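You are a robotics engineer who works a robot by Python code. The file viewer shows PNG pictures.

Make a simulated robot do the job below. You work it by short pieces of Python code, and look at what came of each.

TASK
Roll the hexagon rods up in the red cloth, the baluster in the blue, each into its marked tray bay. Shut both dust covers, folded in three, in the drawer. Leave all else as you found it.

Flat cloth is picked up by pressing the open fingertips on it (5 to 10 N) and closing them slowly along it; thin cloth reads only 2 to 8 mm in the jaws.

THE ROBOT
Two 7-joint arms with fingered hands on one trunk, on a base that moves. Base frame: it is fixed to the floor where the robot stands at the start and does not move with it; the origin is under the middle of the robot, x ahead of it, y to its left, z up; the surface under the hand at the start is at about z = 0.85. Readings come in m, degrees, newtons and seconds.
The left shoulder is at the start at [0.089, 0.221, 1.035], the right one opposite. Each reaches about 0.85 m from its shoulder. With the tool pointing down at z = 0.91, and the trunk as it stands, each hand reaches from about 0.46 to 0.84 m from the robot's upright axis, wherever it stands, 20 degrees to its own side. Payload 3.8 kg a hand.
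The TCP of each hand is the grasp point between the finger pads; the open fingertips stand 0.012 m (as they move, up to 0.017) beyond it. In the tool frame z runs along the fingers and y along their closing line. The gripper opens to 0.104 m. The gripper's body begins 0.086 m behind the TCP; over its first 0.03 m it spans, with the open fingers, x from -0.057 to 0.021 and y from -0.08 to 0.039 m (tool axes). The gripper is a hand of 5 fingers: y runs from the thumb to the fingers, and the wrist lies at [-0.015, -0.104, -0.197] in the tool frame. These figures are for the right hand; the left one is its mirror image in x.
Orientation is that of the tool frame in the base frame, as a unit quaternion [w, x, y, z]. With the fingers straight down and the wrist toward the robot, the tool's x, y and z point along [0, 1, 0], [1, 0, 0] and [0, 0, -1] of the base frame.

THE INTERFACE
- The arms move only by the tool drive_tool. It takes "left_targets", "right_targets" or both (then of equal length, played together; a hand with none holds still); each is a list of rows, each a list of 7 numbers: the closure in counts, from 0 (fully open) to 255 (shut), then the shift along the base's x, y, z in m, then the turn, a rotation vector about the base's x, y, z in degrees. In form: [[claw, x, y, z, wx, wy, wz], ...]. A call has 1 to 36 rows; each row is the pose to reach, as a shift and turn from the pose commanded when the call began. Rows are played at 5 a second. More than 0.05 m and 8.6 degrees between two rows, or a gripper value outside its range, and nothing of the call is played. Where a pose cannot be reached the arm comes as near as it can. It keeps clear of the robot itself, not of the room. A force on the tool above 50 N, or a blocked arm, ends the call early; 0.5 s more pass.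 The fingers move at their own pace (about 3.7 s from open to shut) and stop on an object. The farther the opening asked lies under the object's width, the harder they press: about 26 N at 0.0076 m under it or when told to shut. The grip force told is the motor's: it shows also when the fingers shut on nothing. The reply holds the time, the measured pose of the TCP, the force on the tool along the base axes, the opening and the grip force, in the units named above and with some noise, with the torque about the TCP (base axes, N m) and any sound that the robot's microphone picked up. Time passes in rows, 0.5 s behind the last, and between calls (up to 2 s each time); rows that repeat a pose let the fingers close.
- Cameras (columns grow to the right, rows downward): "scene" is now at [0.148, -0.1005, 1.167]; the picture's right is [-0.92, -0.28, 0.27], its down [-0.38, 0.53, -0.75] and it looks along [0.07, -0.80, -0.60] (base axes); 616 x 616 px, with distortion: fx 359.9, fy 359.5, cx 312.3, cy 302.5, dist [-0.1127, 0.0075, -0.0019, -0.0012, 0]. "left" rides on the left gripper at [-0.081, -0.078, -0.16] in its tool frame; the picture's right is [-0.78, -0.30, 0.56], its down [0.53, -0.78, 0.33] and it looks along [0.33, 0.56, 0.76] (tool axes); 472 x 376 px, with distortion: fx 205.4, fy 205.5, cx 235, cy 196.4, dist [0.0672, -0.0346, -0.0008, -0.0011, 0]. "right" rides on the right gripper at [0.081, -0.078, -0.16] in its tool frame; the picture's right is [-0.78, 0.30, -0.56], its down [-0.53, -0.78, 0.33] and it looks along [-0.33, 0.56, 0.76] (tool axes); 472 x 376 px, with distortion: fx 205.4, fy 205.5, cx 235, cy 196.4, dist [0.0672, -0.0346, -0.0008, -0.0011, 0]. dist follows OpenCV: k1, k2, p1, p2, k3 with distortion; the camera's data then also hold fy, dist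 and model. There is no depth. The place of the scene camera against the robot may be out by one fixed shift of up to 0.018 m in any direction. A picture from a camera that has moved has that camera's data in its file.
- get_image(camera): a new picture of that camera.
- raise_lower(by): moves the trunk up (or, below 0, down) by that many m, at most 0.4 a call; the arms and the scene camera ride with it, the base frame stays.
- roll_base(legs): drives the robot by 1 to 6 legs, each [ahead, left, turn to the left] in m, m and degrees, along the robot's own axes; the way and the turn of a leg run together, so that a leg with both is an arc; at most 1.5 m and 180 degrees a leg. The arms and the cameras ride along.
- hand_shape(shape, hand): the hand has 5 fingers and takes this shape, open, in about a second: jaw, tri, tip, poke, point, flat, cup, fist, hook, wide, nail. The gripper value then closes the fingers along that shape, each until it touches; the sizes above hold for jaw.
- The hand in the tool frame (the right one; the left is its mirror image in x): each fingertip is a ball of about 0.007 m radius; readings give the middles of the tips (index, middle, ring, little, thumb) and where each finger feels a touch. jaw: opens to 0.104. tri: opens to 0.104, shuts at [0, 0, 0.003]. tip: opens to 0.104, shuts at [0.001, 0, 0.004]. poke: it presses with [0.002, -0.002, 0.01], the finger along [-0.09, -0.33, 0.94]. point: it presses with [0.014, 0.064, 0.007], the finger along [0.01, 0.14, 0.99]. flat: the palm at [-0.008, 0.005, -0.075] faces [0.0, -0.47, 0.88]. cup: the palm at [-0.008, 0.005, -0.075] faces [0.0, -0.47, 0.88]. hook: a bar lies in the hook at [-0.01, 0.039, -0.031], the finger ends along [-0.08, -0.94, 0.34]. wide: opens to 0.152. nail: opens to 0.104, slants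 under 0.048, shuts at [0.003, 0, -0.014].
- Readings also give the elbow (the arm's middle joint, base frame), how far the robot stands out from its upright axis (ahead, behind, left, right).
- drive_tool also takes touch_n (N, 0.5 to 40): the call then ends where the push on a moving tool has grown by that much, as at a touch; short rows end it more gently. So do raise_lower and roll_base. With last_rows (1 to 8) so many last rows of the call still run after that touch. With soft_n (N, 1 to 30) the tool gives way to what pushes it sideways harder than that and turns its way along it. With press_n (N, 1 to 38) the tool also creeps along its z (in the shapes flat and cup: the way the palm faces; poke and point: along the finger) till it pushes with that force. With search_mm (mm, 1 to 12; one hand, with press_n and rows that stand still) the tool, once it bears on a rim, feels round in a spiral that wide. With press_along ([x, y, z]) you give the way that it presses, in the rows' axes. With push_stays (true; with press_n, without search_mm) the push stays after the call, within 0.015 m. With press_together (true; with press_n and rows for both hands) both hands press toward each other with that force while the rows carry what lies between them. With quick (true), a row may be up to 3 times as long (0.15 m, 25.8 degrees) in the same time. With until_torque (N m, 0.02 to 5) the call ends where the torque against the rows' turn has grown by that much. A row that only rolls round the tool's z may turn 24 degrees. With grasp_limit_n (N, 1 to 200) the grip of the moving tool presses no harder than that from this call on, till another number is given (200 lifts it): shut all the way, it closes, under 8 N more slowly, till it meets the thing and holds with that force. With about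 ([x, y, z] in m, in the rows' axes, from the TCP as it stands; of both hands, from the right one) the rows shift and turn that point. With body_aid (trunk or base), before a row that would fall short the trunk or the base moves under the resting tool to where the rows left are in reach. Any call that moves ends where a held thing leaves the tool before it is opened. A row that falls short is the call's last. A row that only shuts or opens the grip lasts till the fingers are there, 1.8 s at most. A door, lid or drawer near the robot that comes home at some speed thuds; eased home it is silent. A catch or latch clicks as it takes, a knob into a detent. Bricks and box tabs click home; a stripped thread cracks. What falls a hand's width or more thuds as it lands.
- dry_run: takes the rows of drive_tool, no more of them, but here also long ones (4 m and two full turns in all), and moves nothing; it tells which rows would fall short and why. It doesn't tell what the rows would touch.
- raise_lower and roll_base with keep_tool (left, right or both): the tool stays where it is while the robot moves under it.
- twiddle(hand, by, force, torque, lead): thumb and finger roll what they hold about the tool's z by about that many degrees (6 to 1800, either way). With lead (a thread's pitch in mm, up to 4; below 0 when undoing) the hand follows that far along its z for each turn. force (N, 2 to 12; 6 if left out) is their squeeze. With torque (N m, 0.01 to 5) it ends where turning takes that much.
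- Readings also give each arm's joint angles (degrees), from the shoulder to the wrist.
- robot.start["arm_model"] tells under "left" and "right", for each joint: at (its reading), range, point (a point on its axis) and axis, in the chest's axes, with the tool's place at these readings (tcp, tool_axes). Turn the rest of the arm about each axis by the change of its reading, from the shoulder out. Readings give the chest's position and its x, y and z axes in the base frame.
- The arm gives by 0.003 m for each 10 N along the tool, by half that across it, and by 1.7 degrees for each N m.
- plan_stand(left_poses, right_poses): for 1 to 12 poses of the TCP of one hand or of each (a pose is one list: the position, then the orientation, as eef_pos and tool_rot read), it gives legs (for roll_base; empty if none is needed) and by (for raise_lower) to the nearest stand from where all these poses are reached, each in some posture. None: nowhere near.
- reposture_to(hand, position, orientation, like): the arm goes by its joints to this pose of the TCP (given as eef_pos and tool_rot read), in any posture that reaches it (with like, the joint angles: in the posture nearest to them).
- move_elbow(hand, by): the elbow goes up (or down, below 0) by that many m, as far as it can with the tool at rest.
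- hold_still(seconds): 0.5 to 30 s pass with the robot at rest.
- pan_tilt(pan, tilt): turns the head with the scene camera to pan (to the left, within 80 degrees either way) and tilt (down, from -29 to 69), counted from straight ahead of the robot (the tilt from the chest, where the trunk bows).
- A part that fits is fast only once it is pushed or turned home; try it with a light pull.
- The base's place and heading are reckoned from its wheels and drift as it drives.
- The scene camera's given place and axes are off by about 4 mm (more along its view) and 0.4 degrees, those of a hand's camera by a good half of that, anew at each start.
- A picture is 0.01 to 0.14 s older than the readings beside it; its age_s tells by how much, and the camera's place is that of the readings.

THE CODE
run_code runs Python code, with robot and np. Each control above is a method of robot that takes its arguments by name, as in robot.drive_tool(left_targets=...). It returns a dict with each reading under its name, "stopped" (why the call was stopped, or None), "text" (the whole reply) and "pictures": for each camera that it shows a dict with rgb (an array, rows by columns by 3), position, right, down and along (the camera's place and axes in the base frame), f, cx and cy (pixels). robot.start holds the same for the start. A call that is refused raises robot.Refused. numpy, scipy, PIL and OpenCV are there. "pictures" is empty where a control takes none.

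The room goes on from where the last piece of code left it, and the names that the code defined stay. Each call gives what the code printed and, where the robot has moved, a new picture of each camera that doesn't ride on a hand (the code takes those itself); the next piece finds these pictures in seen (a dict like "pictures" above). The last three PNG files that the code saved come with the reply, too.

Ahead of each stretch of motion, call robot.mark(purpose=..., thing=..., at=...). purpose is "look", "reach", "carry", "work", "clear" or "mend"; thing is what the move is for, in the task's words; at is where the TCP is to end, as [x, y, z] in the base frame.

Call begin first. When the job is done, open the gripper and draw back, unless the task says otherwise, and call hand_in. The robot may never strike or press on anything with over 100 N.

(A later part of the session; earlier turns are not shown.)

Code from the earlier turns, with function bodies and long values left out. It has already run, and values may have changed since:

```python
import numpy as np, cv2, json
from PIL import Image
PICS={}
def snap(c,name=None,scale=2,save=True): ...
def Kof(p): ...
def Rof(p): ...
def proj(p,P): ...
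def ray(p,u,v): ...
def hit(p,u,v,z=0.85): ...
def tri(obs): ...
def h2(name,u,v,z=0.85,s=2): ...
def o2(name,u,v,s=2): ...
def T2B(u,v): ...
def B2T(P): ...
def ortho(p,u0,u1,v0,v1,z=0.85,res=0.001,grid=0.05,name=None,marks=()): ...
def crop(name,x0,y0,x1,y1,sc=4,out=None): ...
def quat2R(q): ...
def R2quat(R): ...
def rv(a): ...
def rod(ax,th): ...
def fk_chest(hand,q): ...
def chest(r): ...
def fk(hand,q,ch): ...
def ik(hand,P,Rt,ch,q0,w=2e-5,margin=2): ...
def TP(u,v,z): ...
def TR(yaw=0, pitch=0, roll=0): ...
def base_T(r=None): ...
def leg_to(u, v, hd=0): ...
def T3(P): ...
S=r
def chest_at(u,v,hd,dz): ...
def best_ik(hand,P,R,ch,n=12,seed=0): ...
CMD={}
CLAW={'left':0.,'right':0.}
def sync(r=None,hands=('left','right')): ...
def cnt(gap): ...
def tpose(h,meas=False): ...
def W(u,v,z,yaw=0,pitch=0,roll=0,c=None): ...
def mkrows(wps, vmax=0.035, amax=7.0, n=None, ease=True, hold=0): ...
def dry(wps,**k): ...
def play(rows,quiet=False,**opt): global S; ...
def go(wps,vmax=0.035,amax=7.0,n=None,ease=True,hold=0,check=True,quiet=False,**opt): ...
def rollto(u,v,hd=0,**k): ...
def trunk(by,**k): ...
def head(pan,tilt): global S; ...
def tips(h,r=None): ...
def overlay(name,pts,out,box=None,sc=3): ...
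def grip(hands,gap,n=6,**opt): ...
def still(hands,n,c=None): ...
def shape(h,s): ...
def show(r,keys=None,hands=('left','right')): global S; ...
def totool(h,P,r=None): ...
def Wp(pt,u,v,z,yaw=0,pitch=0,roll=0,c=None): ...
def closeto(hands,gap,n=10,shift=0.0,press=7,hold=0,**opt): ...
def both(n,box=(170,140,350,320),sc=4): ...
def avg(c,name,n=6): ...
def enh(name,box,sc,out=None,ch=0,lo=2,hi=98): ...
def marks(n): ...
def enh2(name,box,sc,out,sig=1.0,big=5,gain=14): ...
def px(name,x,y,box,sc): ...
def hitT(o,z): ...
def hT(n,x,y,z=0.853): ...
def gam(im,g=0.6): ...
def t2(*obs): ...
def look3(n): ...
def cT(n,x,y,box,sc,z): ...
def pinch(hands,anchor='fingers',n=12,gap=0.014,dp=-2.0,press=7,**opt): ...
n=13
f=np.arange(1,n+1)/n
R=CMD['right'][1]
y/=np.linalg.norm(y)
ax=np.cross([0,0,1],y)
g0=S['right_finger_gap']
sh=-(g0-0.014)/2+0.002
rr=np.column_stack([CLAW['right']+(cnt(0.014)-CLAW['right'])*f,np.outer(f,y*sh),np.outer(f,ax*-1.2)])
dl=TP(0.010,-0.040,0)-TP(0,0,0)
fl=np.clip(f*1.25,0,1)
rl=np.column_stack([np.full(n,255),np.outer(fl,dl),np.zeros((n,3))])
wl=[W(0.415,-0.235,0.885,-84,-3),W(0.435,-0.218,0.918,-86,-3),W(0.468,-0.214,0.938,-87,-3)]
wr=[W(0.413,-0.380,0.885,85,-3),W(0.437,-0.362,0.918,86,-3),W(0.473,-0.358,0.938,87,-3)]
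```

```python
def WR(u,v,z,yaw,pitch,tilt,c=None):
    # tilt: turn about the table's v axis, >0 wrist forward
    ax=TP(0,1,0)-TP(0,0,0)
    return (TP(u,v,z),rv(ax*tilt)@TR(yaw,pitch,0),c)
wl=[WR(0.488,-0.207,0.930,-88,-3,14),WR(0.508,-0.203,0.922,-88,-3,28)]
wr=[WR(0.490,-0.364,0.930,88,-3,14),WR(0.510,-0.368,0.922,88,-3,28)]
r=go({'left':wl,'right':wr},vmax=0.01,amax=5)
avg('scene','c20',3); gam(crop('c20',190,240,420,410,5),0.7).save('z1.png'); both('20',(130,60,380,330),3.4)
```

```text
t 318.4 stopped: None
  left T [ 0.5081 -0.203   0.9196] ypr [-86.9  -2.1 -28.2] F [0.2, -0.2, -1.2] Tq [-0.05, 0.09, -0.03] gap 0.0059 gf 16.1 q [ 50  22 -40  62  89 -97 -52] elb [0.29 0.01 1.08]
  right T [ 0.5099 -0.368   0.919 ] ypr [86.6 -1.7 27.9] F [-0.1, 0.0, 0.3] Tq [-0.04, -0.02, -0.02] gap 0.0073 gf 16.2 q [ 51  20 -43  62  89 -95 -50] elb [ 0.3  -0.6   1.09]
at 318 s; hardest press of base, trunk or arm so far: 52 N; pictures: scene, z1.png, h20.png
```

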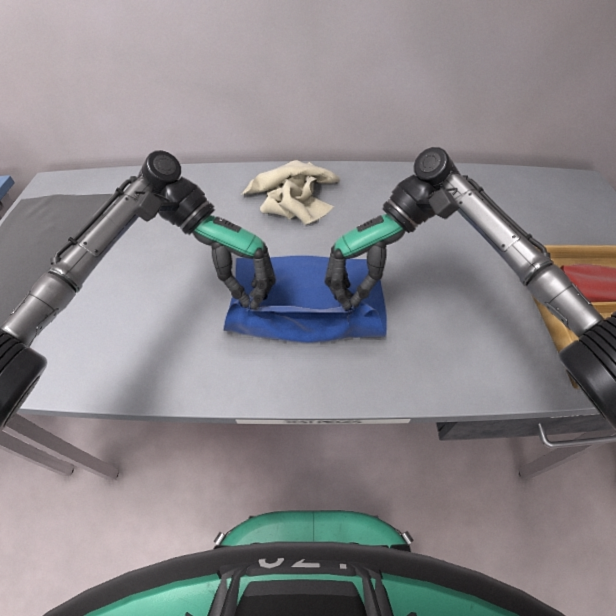

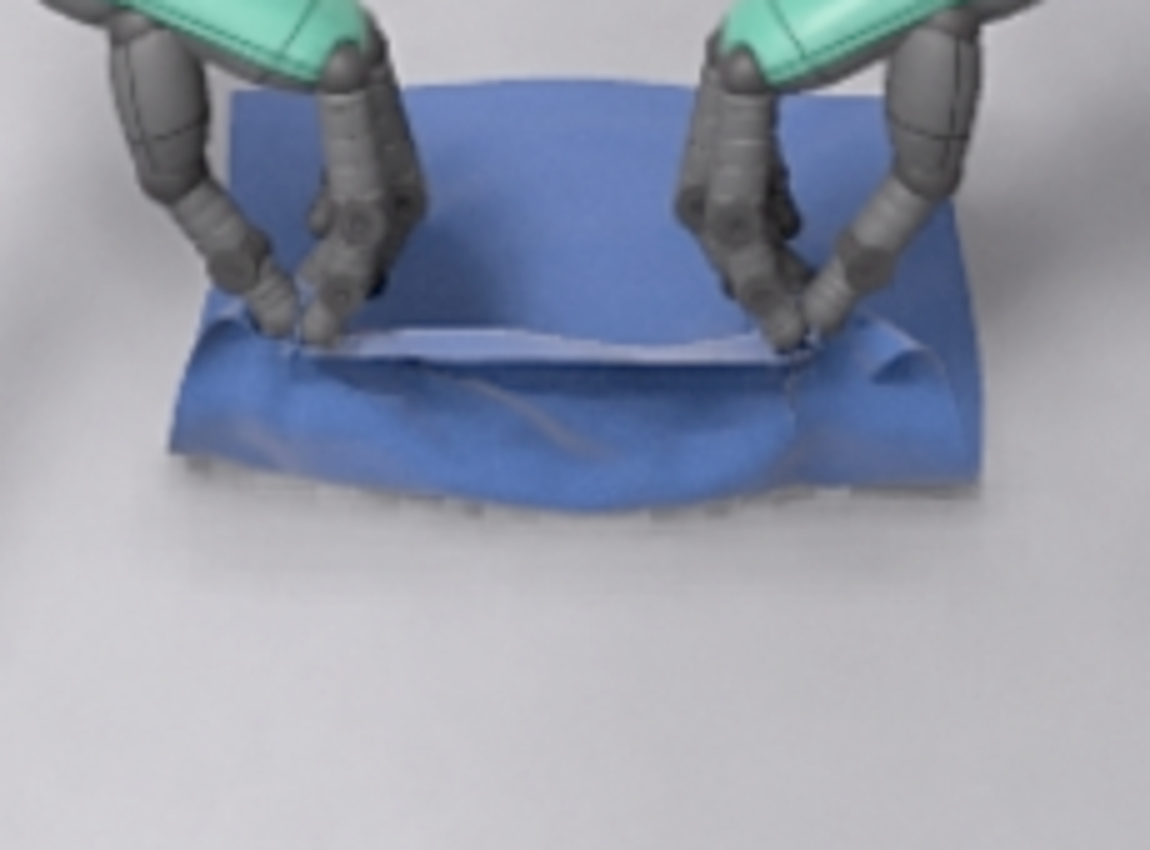

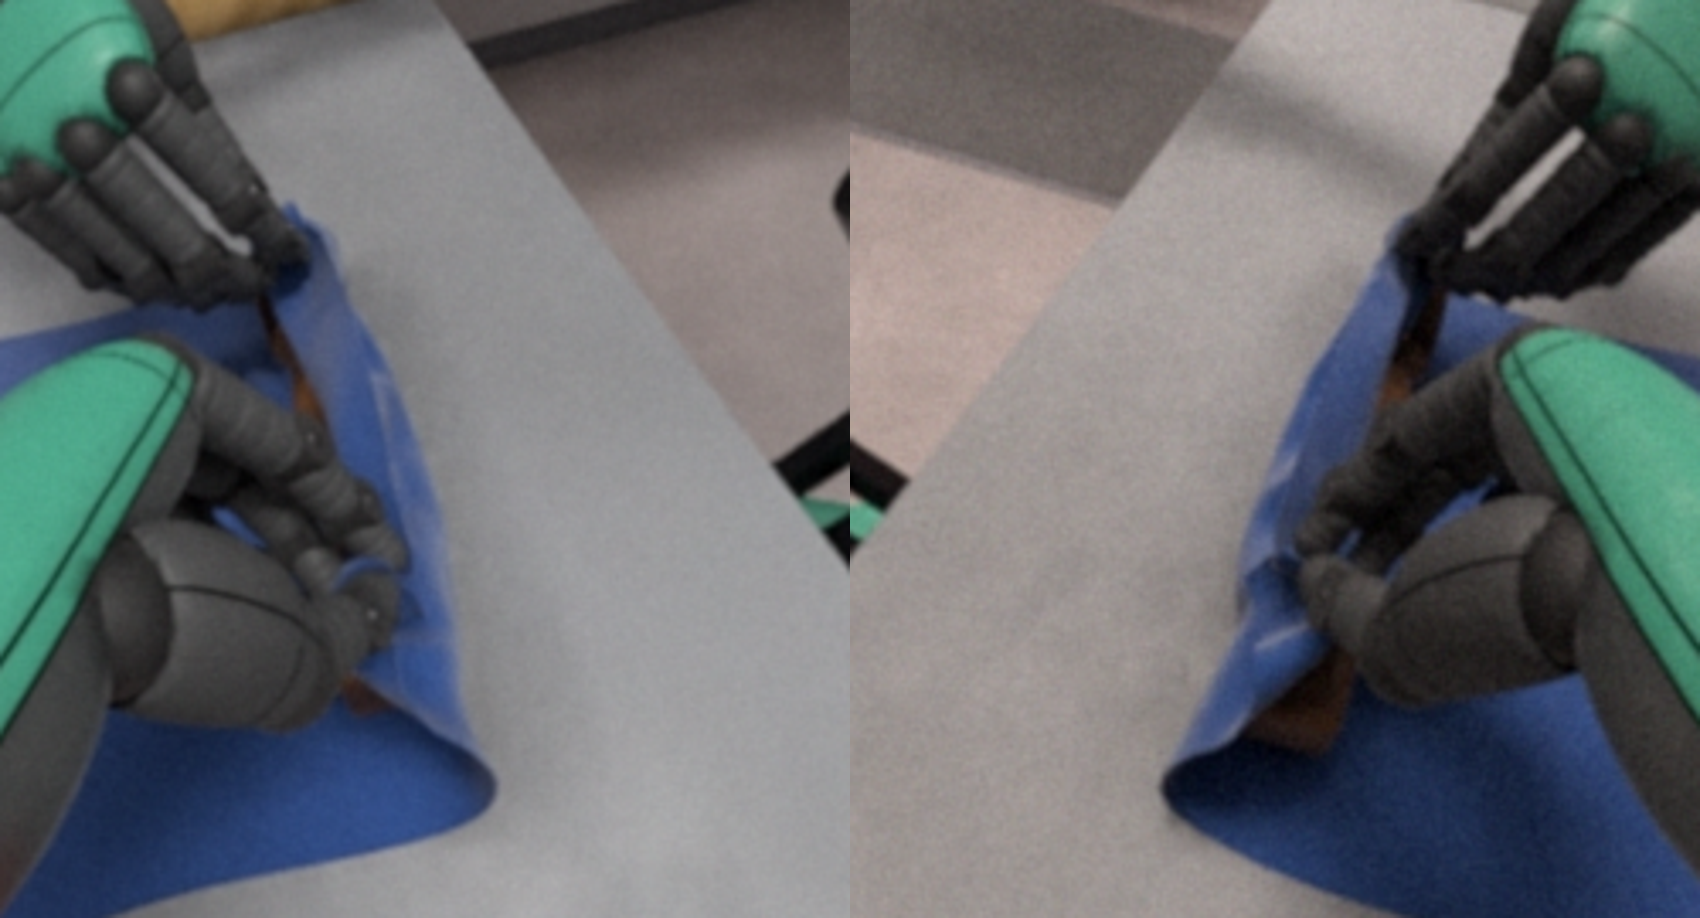

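```python
wl=[WR(0.528,-0.203,0.912,-88,-3,28),WR(0.543,-0.203,0.896,-88,-3,28)]
wr=[WR(0.530,-0.368,0.912,88,-3,28),WR(0.545,-0.368,0.896,88,-3,28)]
r=go({'left':wl,'right':wr},vmax=0.008,amax=5)
avg('scene','c21',3); gam(crop('c21',190,240,420,410,5),0.7).save('z1.png'); both('21',(130,60,380,330),3.4)
```

```text
t 320.2 stopped: None
  left T [ 0.5447 -0.2054  0.9017] ypr [-86.9  -2.5 -27.6] F [1.2, -1.1, 14.8] Tq [-0.12, 0.06, -0.05] gap 0.007 gf 16.8 q [ 58  14 -42  41  86 -96 -63] elb [ 0.32 -0.03  1.11]
  right T [ 0.5445 -0.3684  0.897 ] ypr [86.7 -1.8 28. ] F [0.8, -1.2, 9.2] Tq [-0.1, 0.01, 0.01] gap 0.0073 gf 16.3 q [ 59  11 -44  38  87 -94 -62] elb [ 0.33 -0.55  1.12]
  > left_touch: [-, [0.015, 0.0049, 0.0086], -, -, -]
at 320 s; hardest press of base, trunk or arm so far: 52 N; pictures: scene, z1.png, h21.png
```

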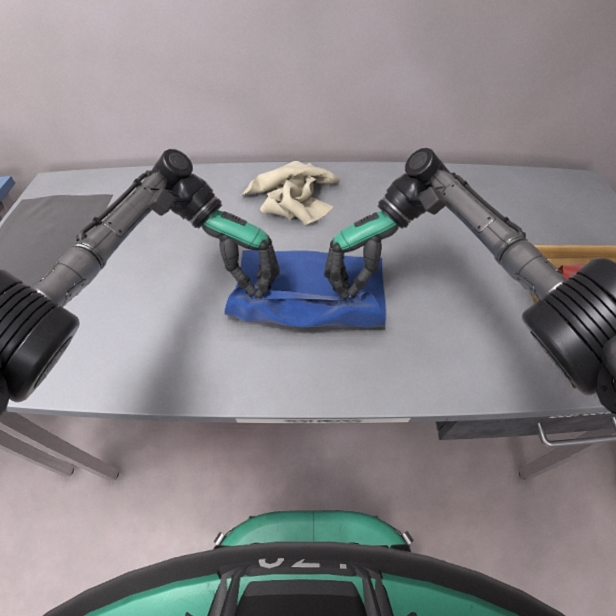

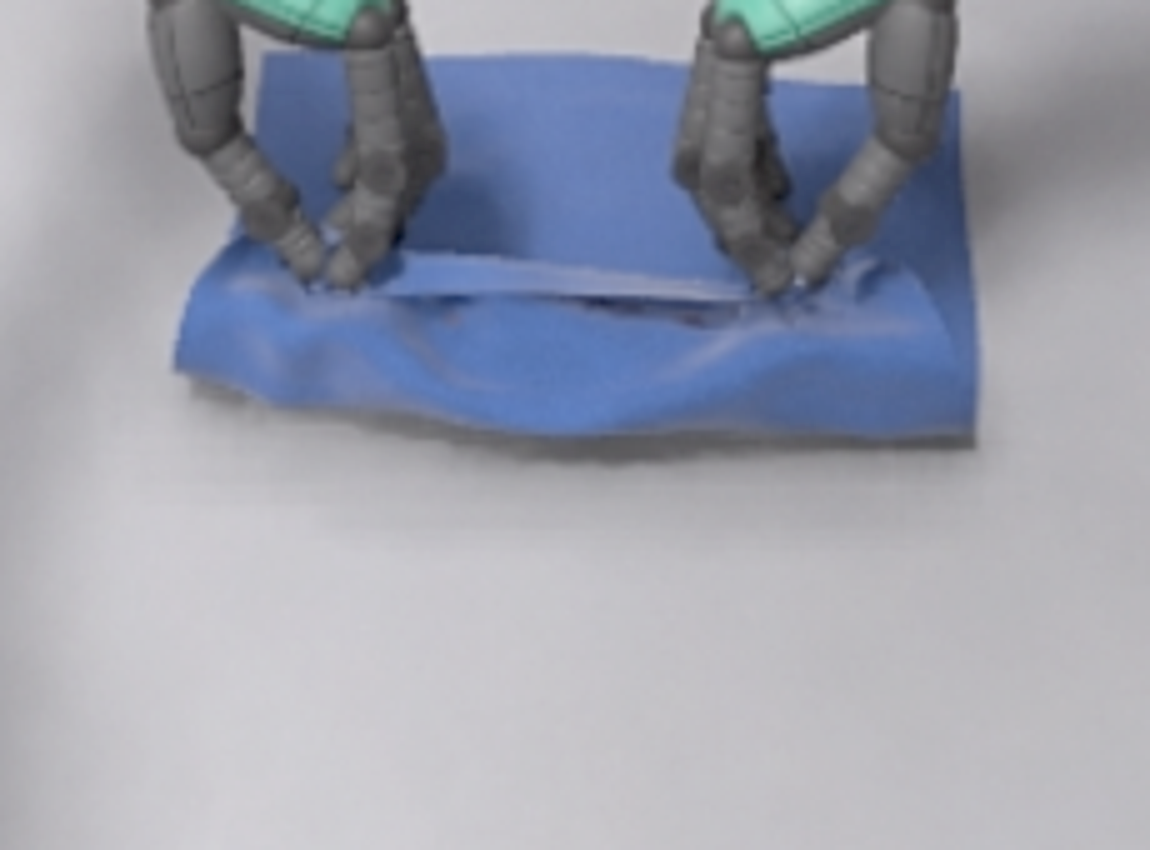

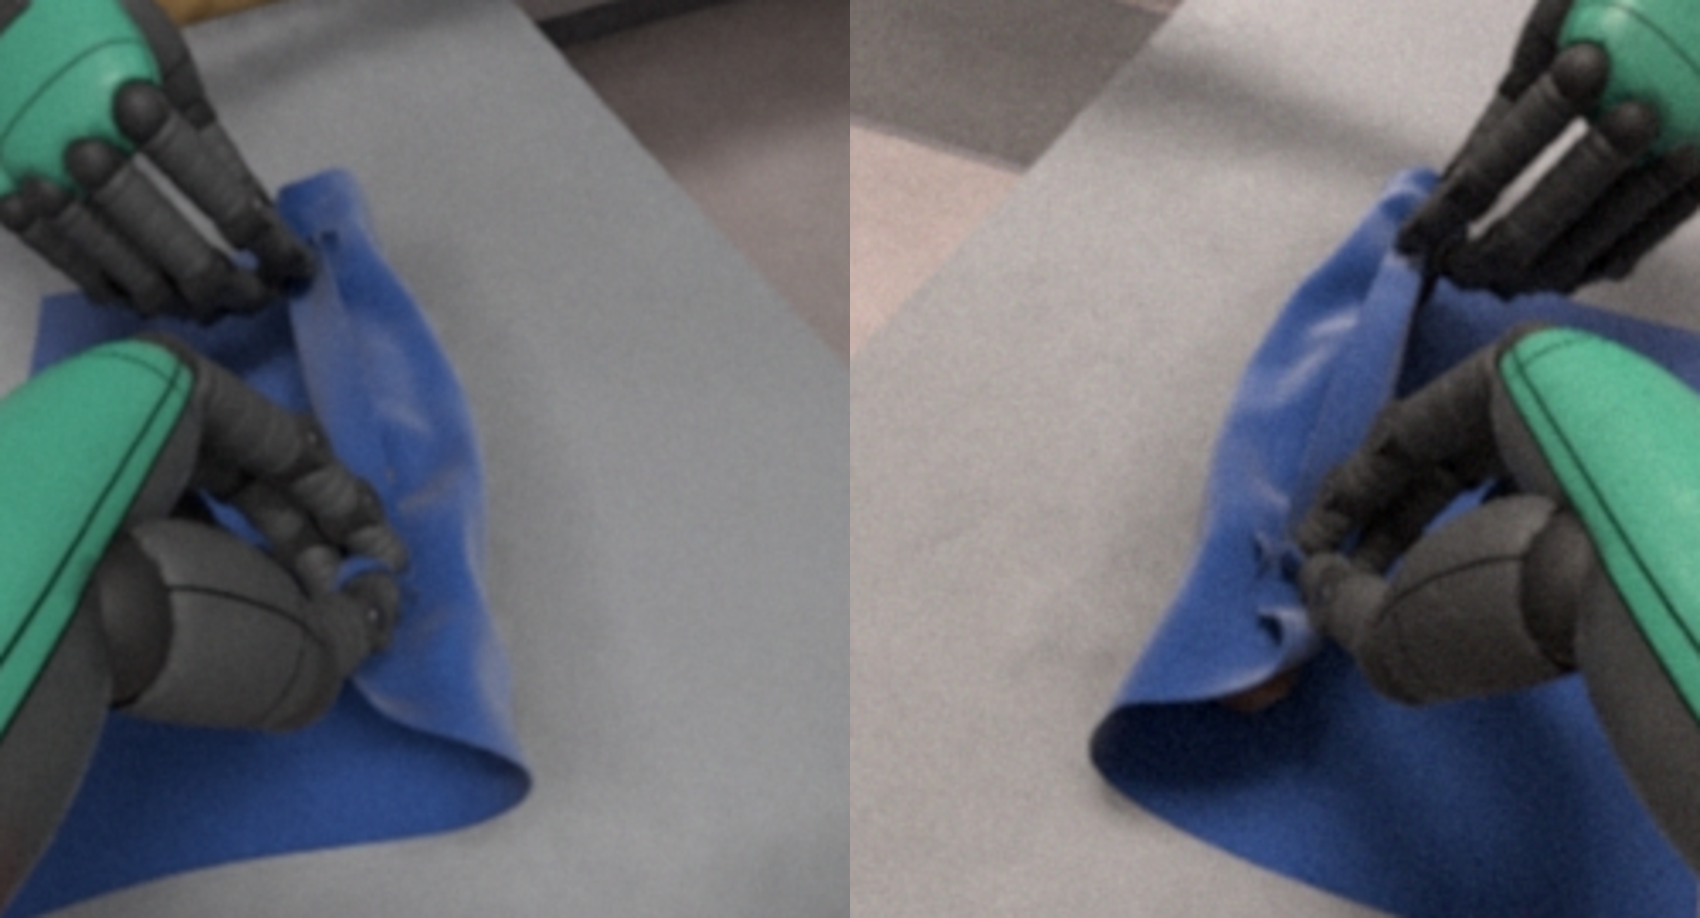

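```python
avg('left','l21',6); avg('right','r21',6)
gam(crop('l21',190,190,310,320,8),0.5).save('z1.png'); gam(crop('r21',152,190,272,320,8),0.5).save('z2.png')
ortho(PICS['c21'],0.42,0.75,-0.47,-0.10,z=0.87,res=0.0004,name='o1')
print([T3(t) for t in tips('left')],[T3(t) for t in tips('right')])
```

```text
[array([ 0.5375, -0.2172,  0.902 ]), array([ 0.554 , -0.2136,  0.8964]), array([ 0.5681, -0.2099,  0.89  ]), array([ 0.5883, -0.2117,  0.8932]), array([ 0.5439, -0.2042,  0.9025])] [array([ 0.5388, -0.3574,  0.8979]), array([ 0.5543, -0.3601,  0.8903]), array([ 0.5696, -0.3625,  0.8832]), array([ 0.5876, -0.3615,  0.8879]), array([ 0.5439, -0.3692,  0.8973])]
at 320 s; hardest press of base, trunk or arm so far: 52 N; pictures: z1.png, z2.png, o1.png
```

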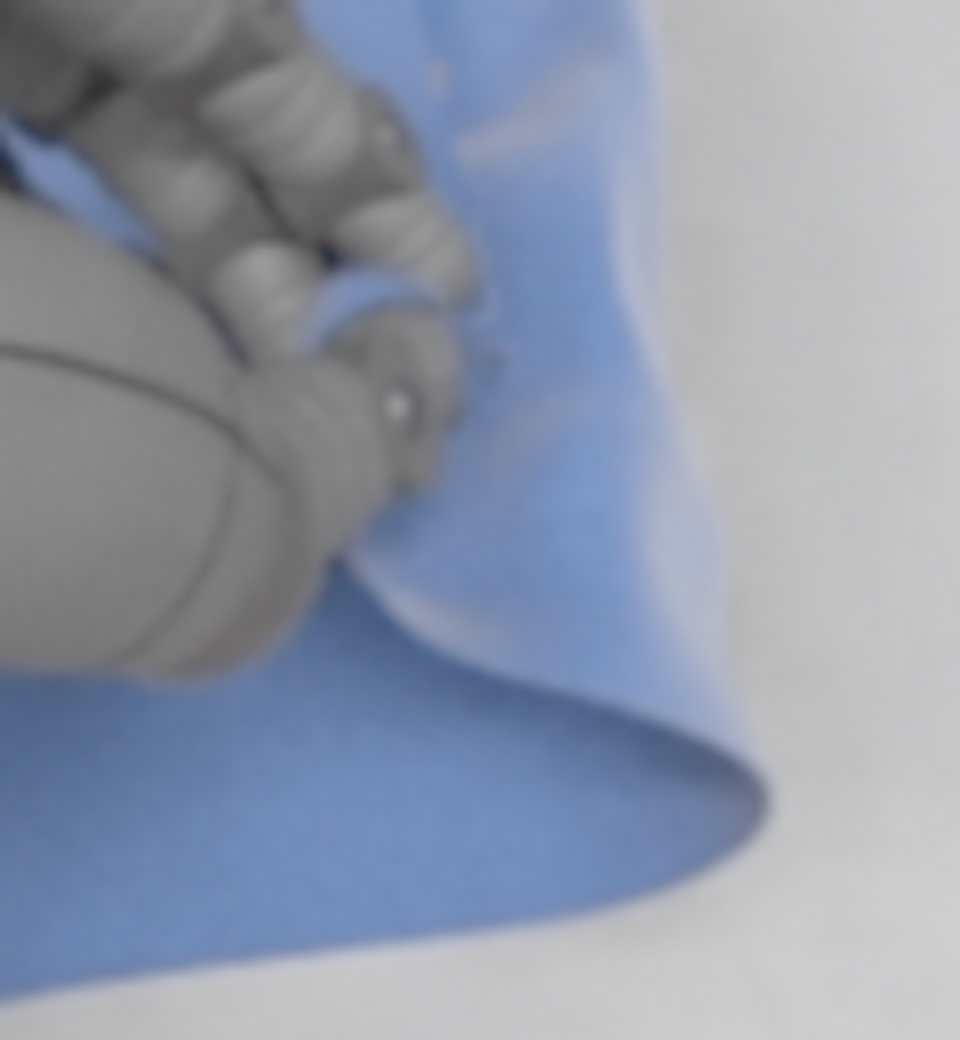

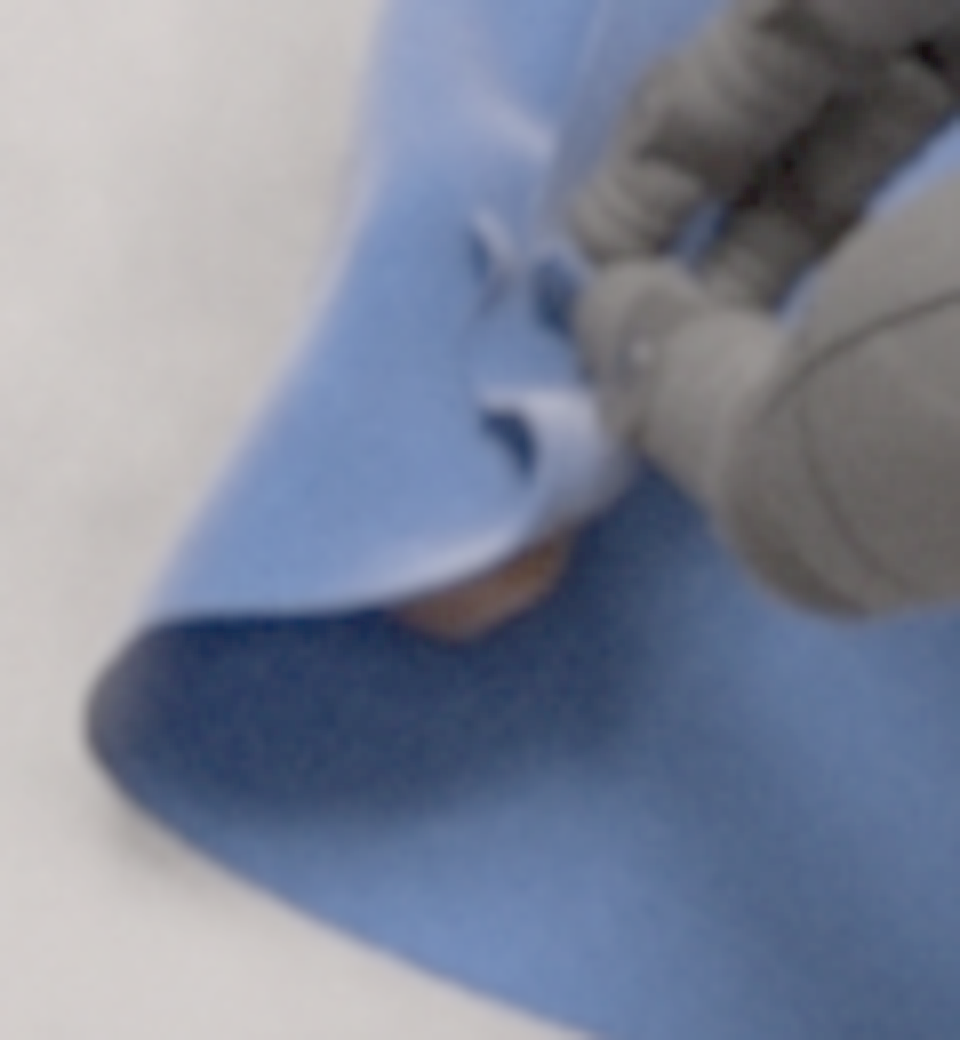

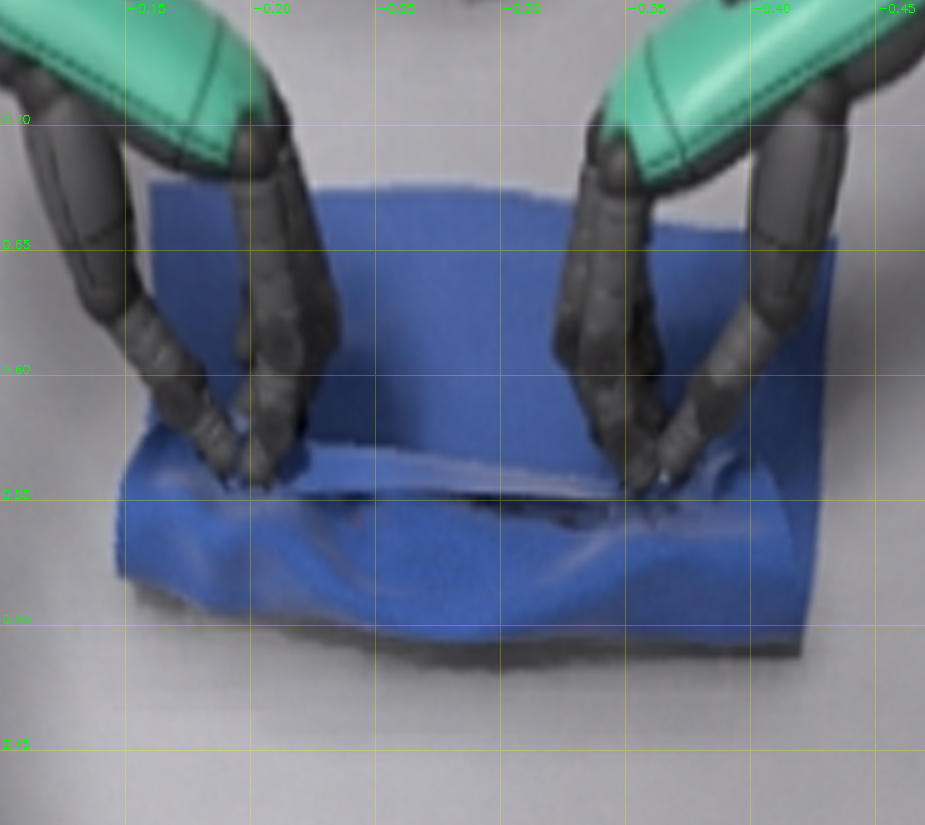

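```python
for z in (0.856,0.889): print(z,[cT('r21',x,y,(152,190),8,z) for x,y in [(462,643),(575,545),(390,605)]])
print('fold R',cT('r21',88,720,(152,190),8,0.868),'fold L',cT('l21',768,800,(190,190),8,0.868))
print('far',[cT('c21',x,y,(190,240),5,0.854) for x,y in [(262,52),(560,53),(958,92)]])
Image.fromarray(PICS['r21']['rgb']).resize((944,752),Image.LANCZOS).save('z2.png');Image.fromarray(PICS['l21']['rgb']).resize((944,752),Image.LANCZOS).save('z1.png')
```

```text
0.856 [array([ 0.5313, -0.3921,  0.856 ]), array([ 0.5417, -0.3761,  0.856 ]), array([ 0.521 , -0.3902,  0.856 ])]
0.889 [array([ 0.5329, -0.4011,  0.889 ]), array([ 0.5418, -0.3875,  0.889 ]), array([ 0.5242, -0.3994,  0.889 ])]
fold R [ 0.4941 -0.4147  0.868 ] fold L [ 0.5172 -0.1567  0.868 ]
far [array([ 0.6934, -0.1547,  0.854 ]), array([ 0.6921, -0.2775,  0.854 ]), array([ 0.67  , -0.4385,  0.854 ])]
at 320 s; hardest press of base, trunk or arm so far: 52 N; pictures: z2.png, z1.png
```

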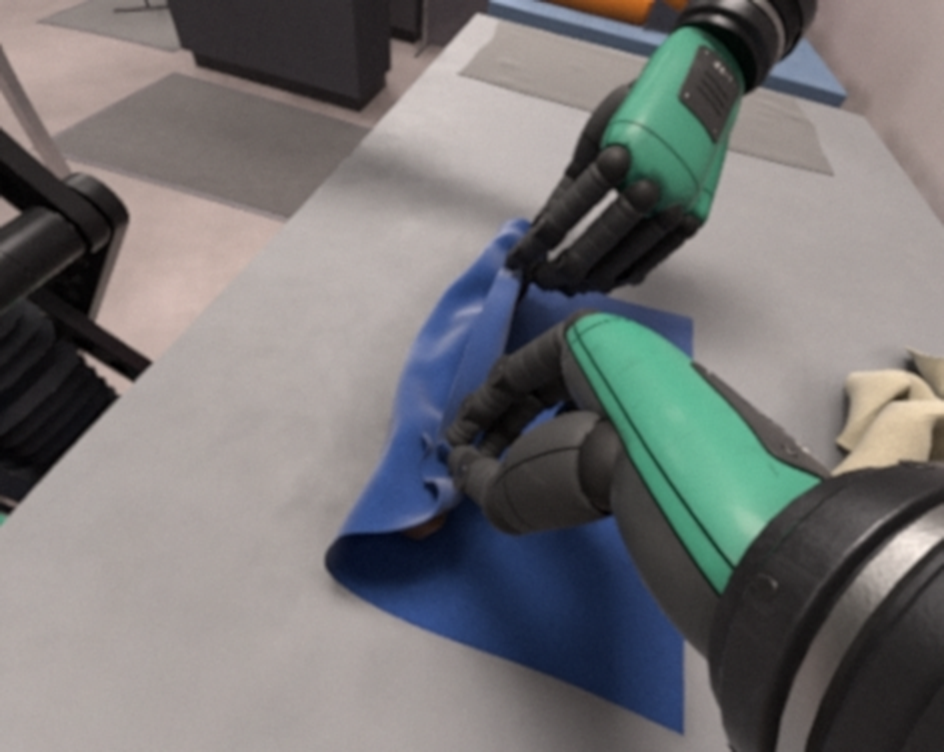

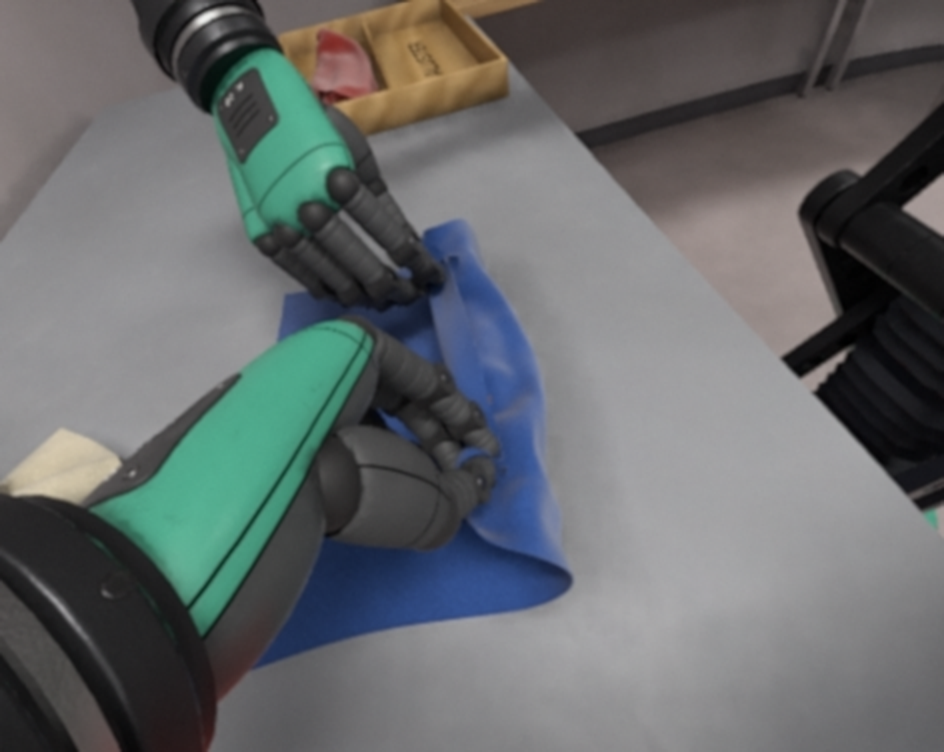

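```python
robot.mark(purpose='work',thing='blue cloth',at=TP(0.585,-0.285,0.915).tolist())
wl=[WR(0.550,-0.203,0.912,-88,-3,26)]
wr=[WR(0.547,-0.368,0.910,88,-3,26)]
r=go({'left':wl,'right':wr},n=3,quiet=True)
r=grip(['left','right'],0.022,n=4)
avg('scene','c22',3); gam(crop('c22',190,240,420,410,5),0.7).save('z1.png'); both('22',(130,60,380,330),3.4)
```

```text
t 322.9 stopped: None
  left T [ 0.5501 -0.2037  0.9091] ypr [-86.9  -2.  -25.9] F [0.5, -0.3, -0.8] Tq [-0.02, 0.09, -0.05] gap 0.0224 gf 0.2 q [ 58  15 -41  44  86 -96 -62] elb [ 0.32 -0.02  1.11]
  right T [ 0.5464 -0.3682  0.9068] ypr [86.8 -1.7 26.2] F [0.3, 0.1, 0.5] Tq [-0.06, 0.01, 0.02] gap 0.0216 gf 0.1 q [ 58  13 -44  45  86 -94 -59] elb [ 0.32 -0.57  1.11]
  > left_mean force: [0.31, -0.28, -0.93]
  > right_mean force: [0.21, -0.01, 0.42]
at 323 s; hardest press of base, trunk or arm so far: 52 N; pictures: scene, z1.png, h22.png
```

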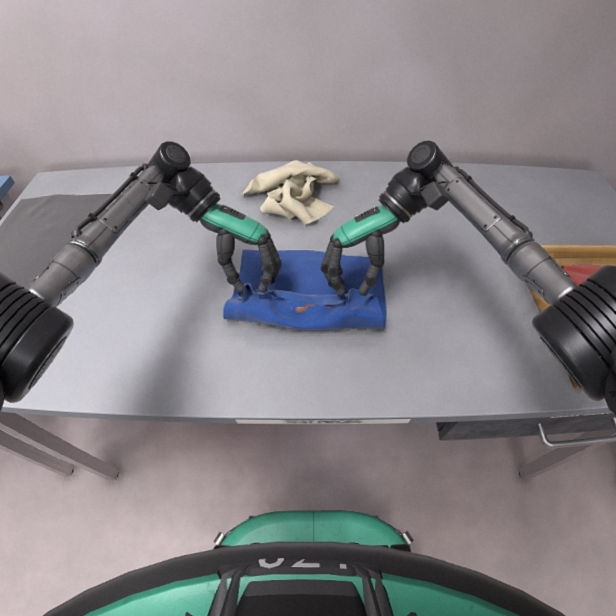

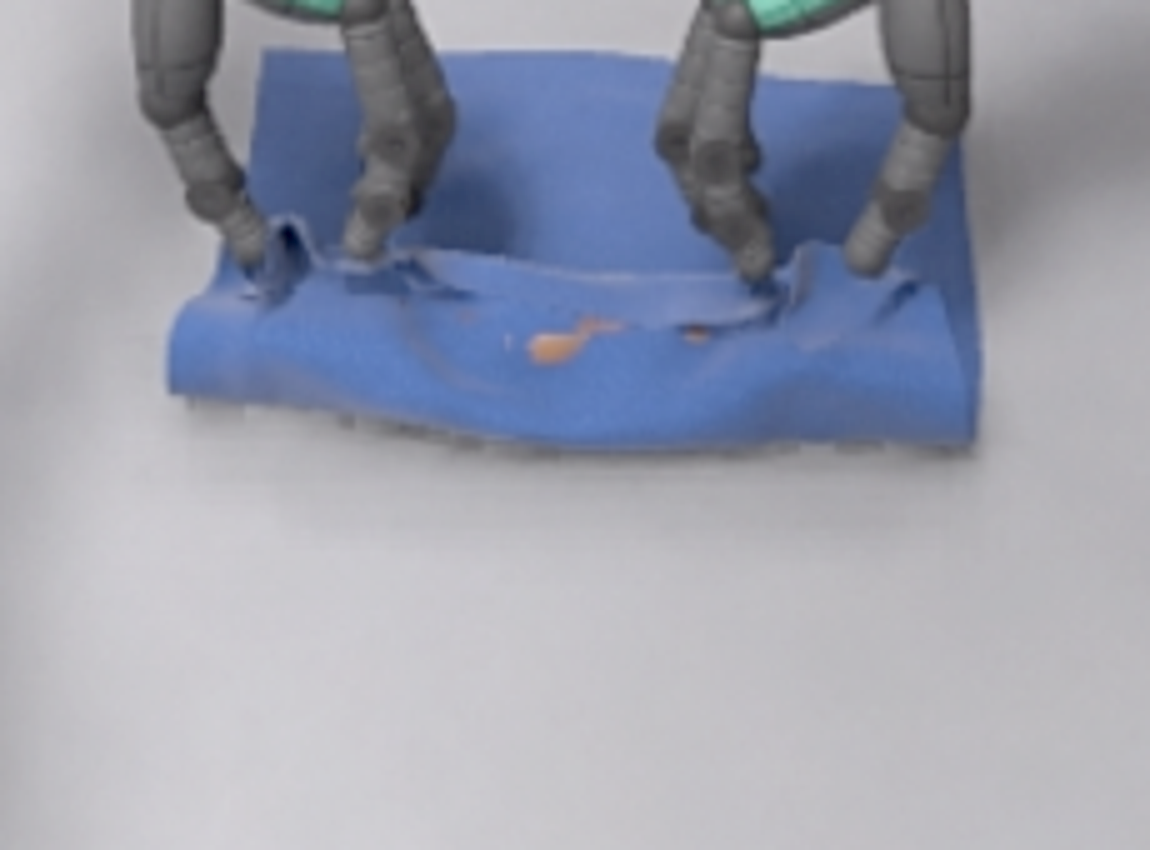

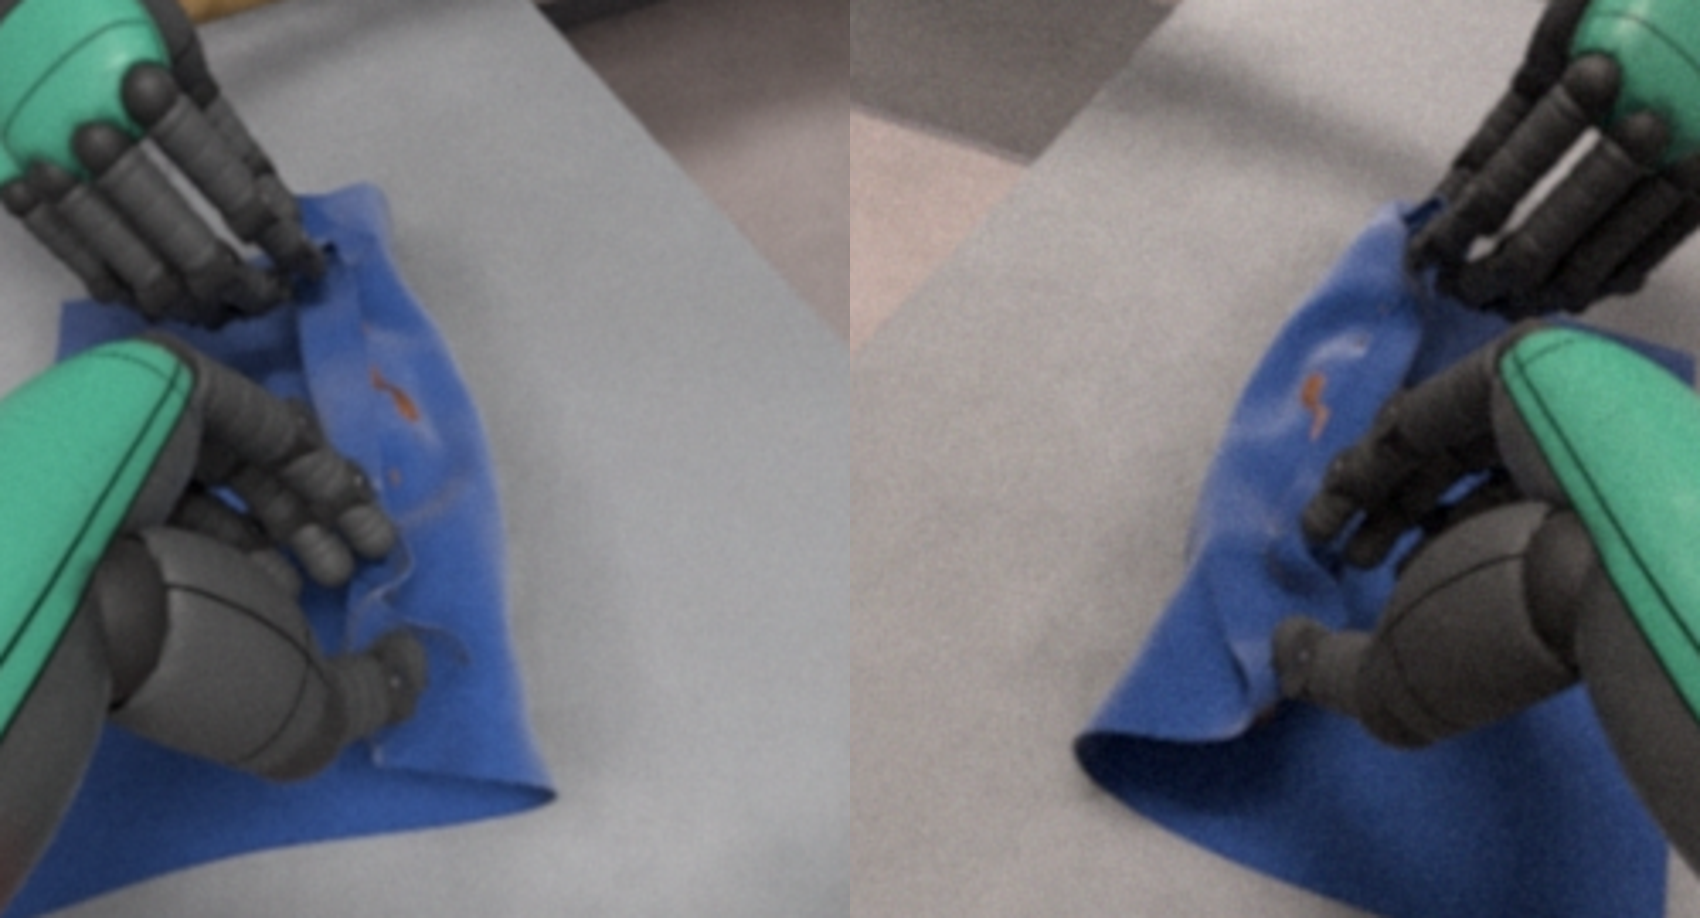

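```python
robot.mark(purpose='work',thing='blue cloth',at=TP(0.595,-0.285,0.90).tolist())
wl=[WR(0.528,-0.206,0.924,-88,-2,12,c=cnt(0.008)),WR(0.500,-0.208,0.915,-88,-2,2,c=255),WR(0.500,-0.208,0.905,-88,-2,0),WR(0.54,-0.208,0.9035,-88,-2,0),WR(0.585,-0.208,0.9025,-88,-2,0),WR(0.603,-0.208,0.897,-88,-2,0)]
wr=[WR(0.518,-0.372,0.923,88,-2,12,c=cnt(0.008)),WR(0.486,-0.376,0.914,88,-2,2,c=255),WR(0.486,-0.376,0.904,88,-2,0),WR(0.526,-0.376,0.9025,88,-2,0),WR(0.571,-0.376,0.9015,88,-2,0),WR(0.589,-0.376,0.896,88,-2,0)]
r=go({'left':wl[:4],'right':wr[:4]},vmax=0.011,amax=6)
avg('scene','c23',3); gam(crop('c23',190,240,420,410,5),0.7).save('z1.png'); both('23',(130,60,380,330),3.4)
```

```text
t 326.1 stopped: None
  left T [ 0.54   -0.2085  0.9008] ypr [-88.   -2.   -0.2] F [-0.8, 0.0, 0.5] Tq [0.03, -0.07, 0.03] gap 0.0 gf 15.9 q [ 41  29 -40  83  78 -78 -59] elb [0.26 0.05 1.07]
  right T [ 0.5252 -0.3766  0.9   ] ypr [87.8 -1.8  0.4] F [-0.4, 0.6, 0.9] Tq [-0.07, 0.01, 0.01] gap 0.0 gf 16.2 q [ 40  31 -42  87  78 -76 -56] elb [ 0.25 -0.65  1.06]
at 328 s; hardest press of base, trunk or arm so far: 52 N; pictures: scene, z1.png, h23.png
```

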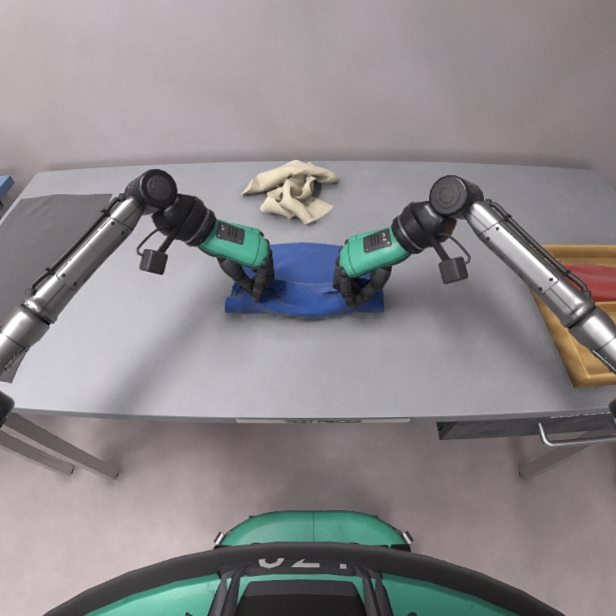

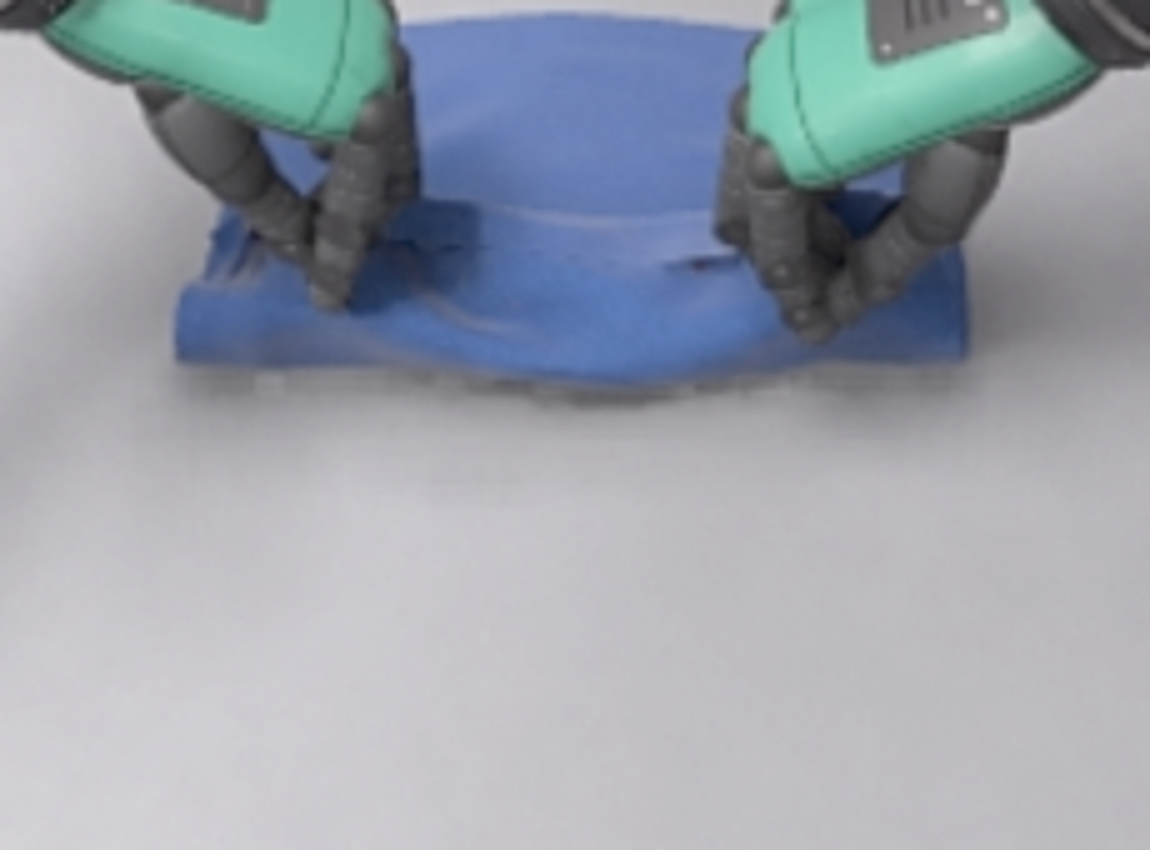

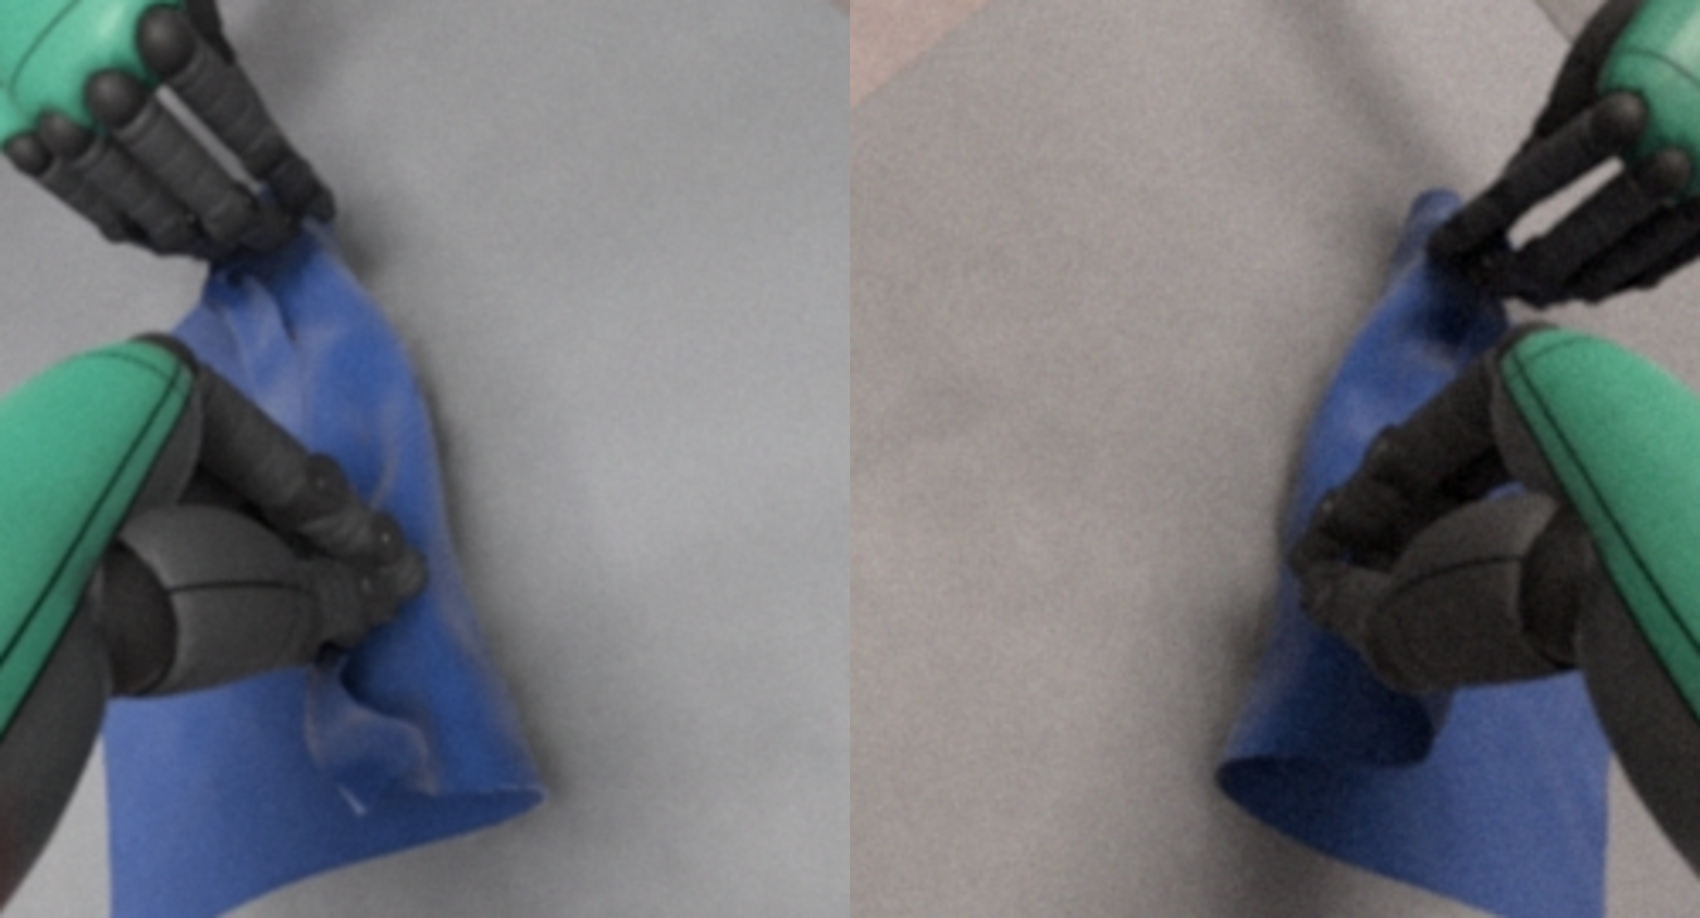

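```python
sync()
wl=[WR(0.548,-0.208,0.905,-88,-2,0),WR(0.605,-0.208,0.905,-88,-2,-3),WR(0.625,-0.206,0.903,-88,-2,-6)]
wr=[WR(0.535,-0.376,0.9045,88,-2,0),WR(0.60,-0.376,0.9045,88,-2,-3),WR(0.62,-0.378,0.9025,88,-2,-6)]
r=go({'left':wl,'right':wr},vmax=0.012,amax=6)
avg('scene','c24',3); gam(crop('c24',190,210,420,380,5),0.7).save('z1.png'); both('24',(130,60,420,330),3.2)
```

```text
t 332.9 stopped: None
  left T [ 0.6255 -0.2064  0.9026] ypr [-88.4  -2.4   5.9] F [-0.4, -0.2, 0.0] Tq [0.04, -0.04, 0.01] gap 0.0 gf 2.2 q [ 52  20 -40  61  76 -75 -72] elb [0.3  0.01 1.09]
  right T [ 0.6202 -0.3778  0.9021] ypr [88.2 -2.5 -6.2] F [0.1, 0.5, 0.5] Tq [-0.1, 0.02, 0.0] gap 0.0 gf 3.0 q [ 52  20 -42  63  77 -73 -70] elb [ 0.3  -0.6   1.09]
at 333 s; hardest press of base, trunk or arm so far: 52 N; pictures: scene, z1.png, h24.png
```

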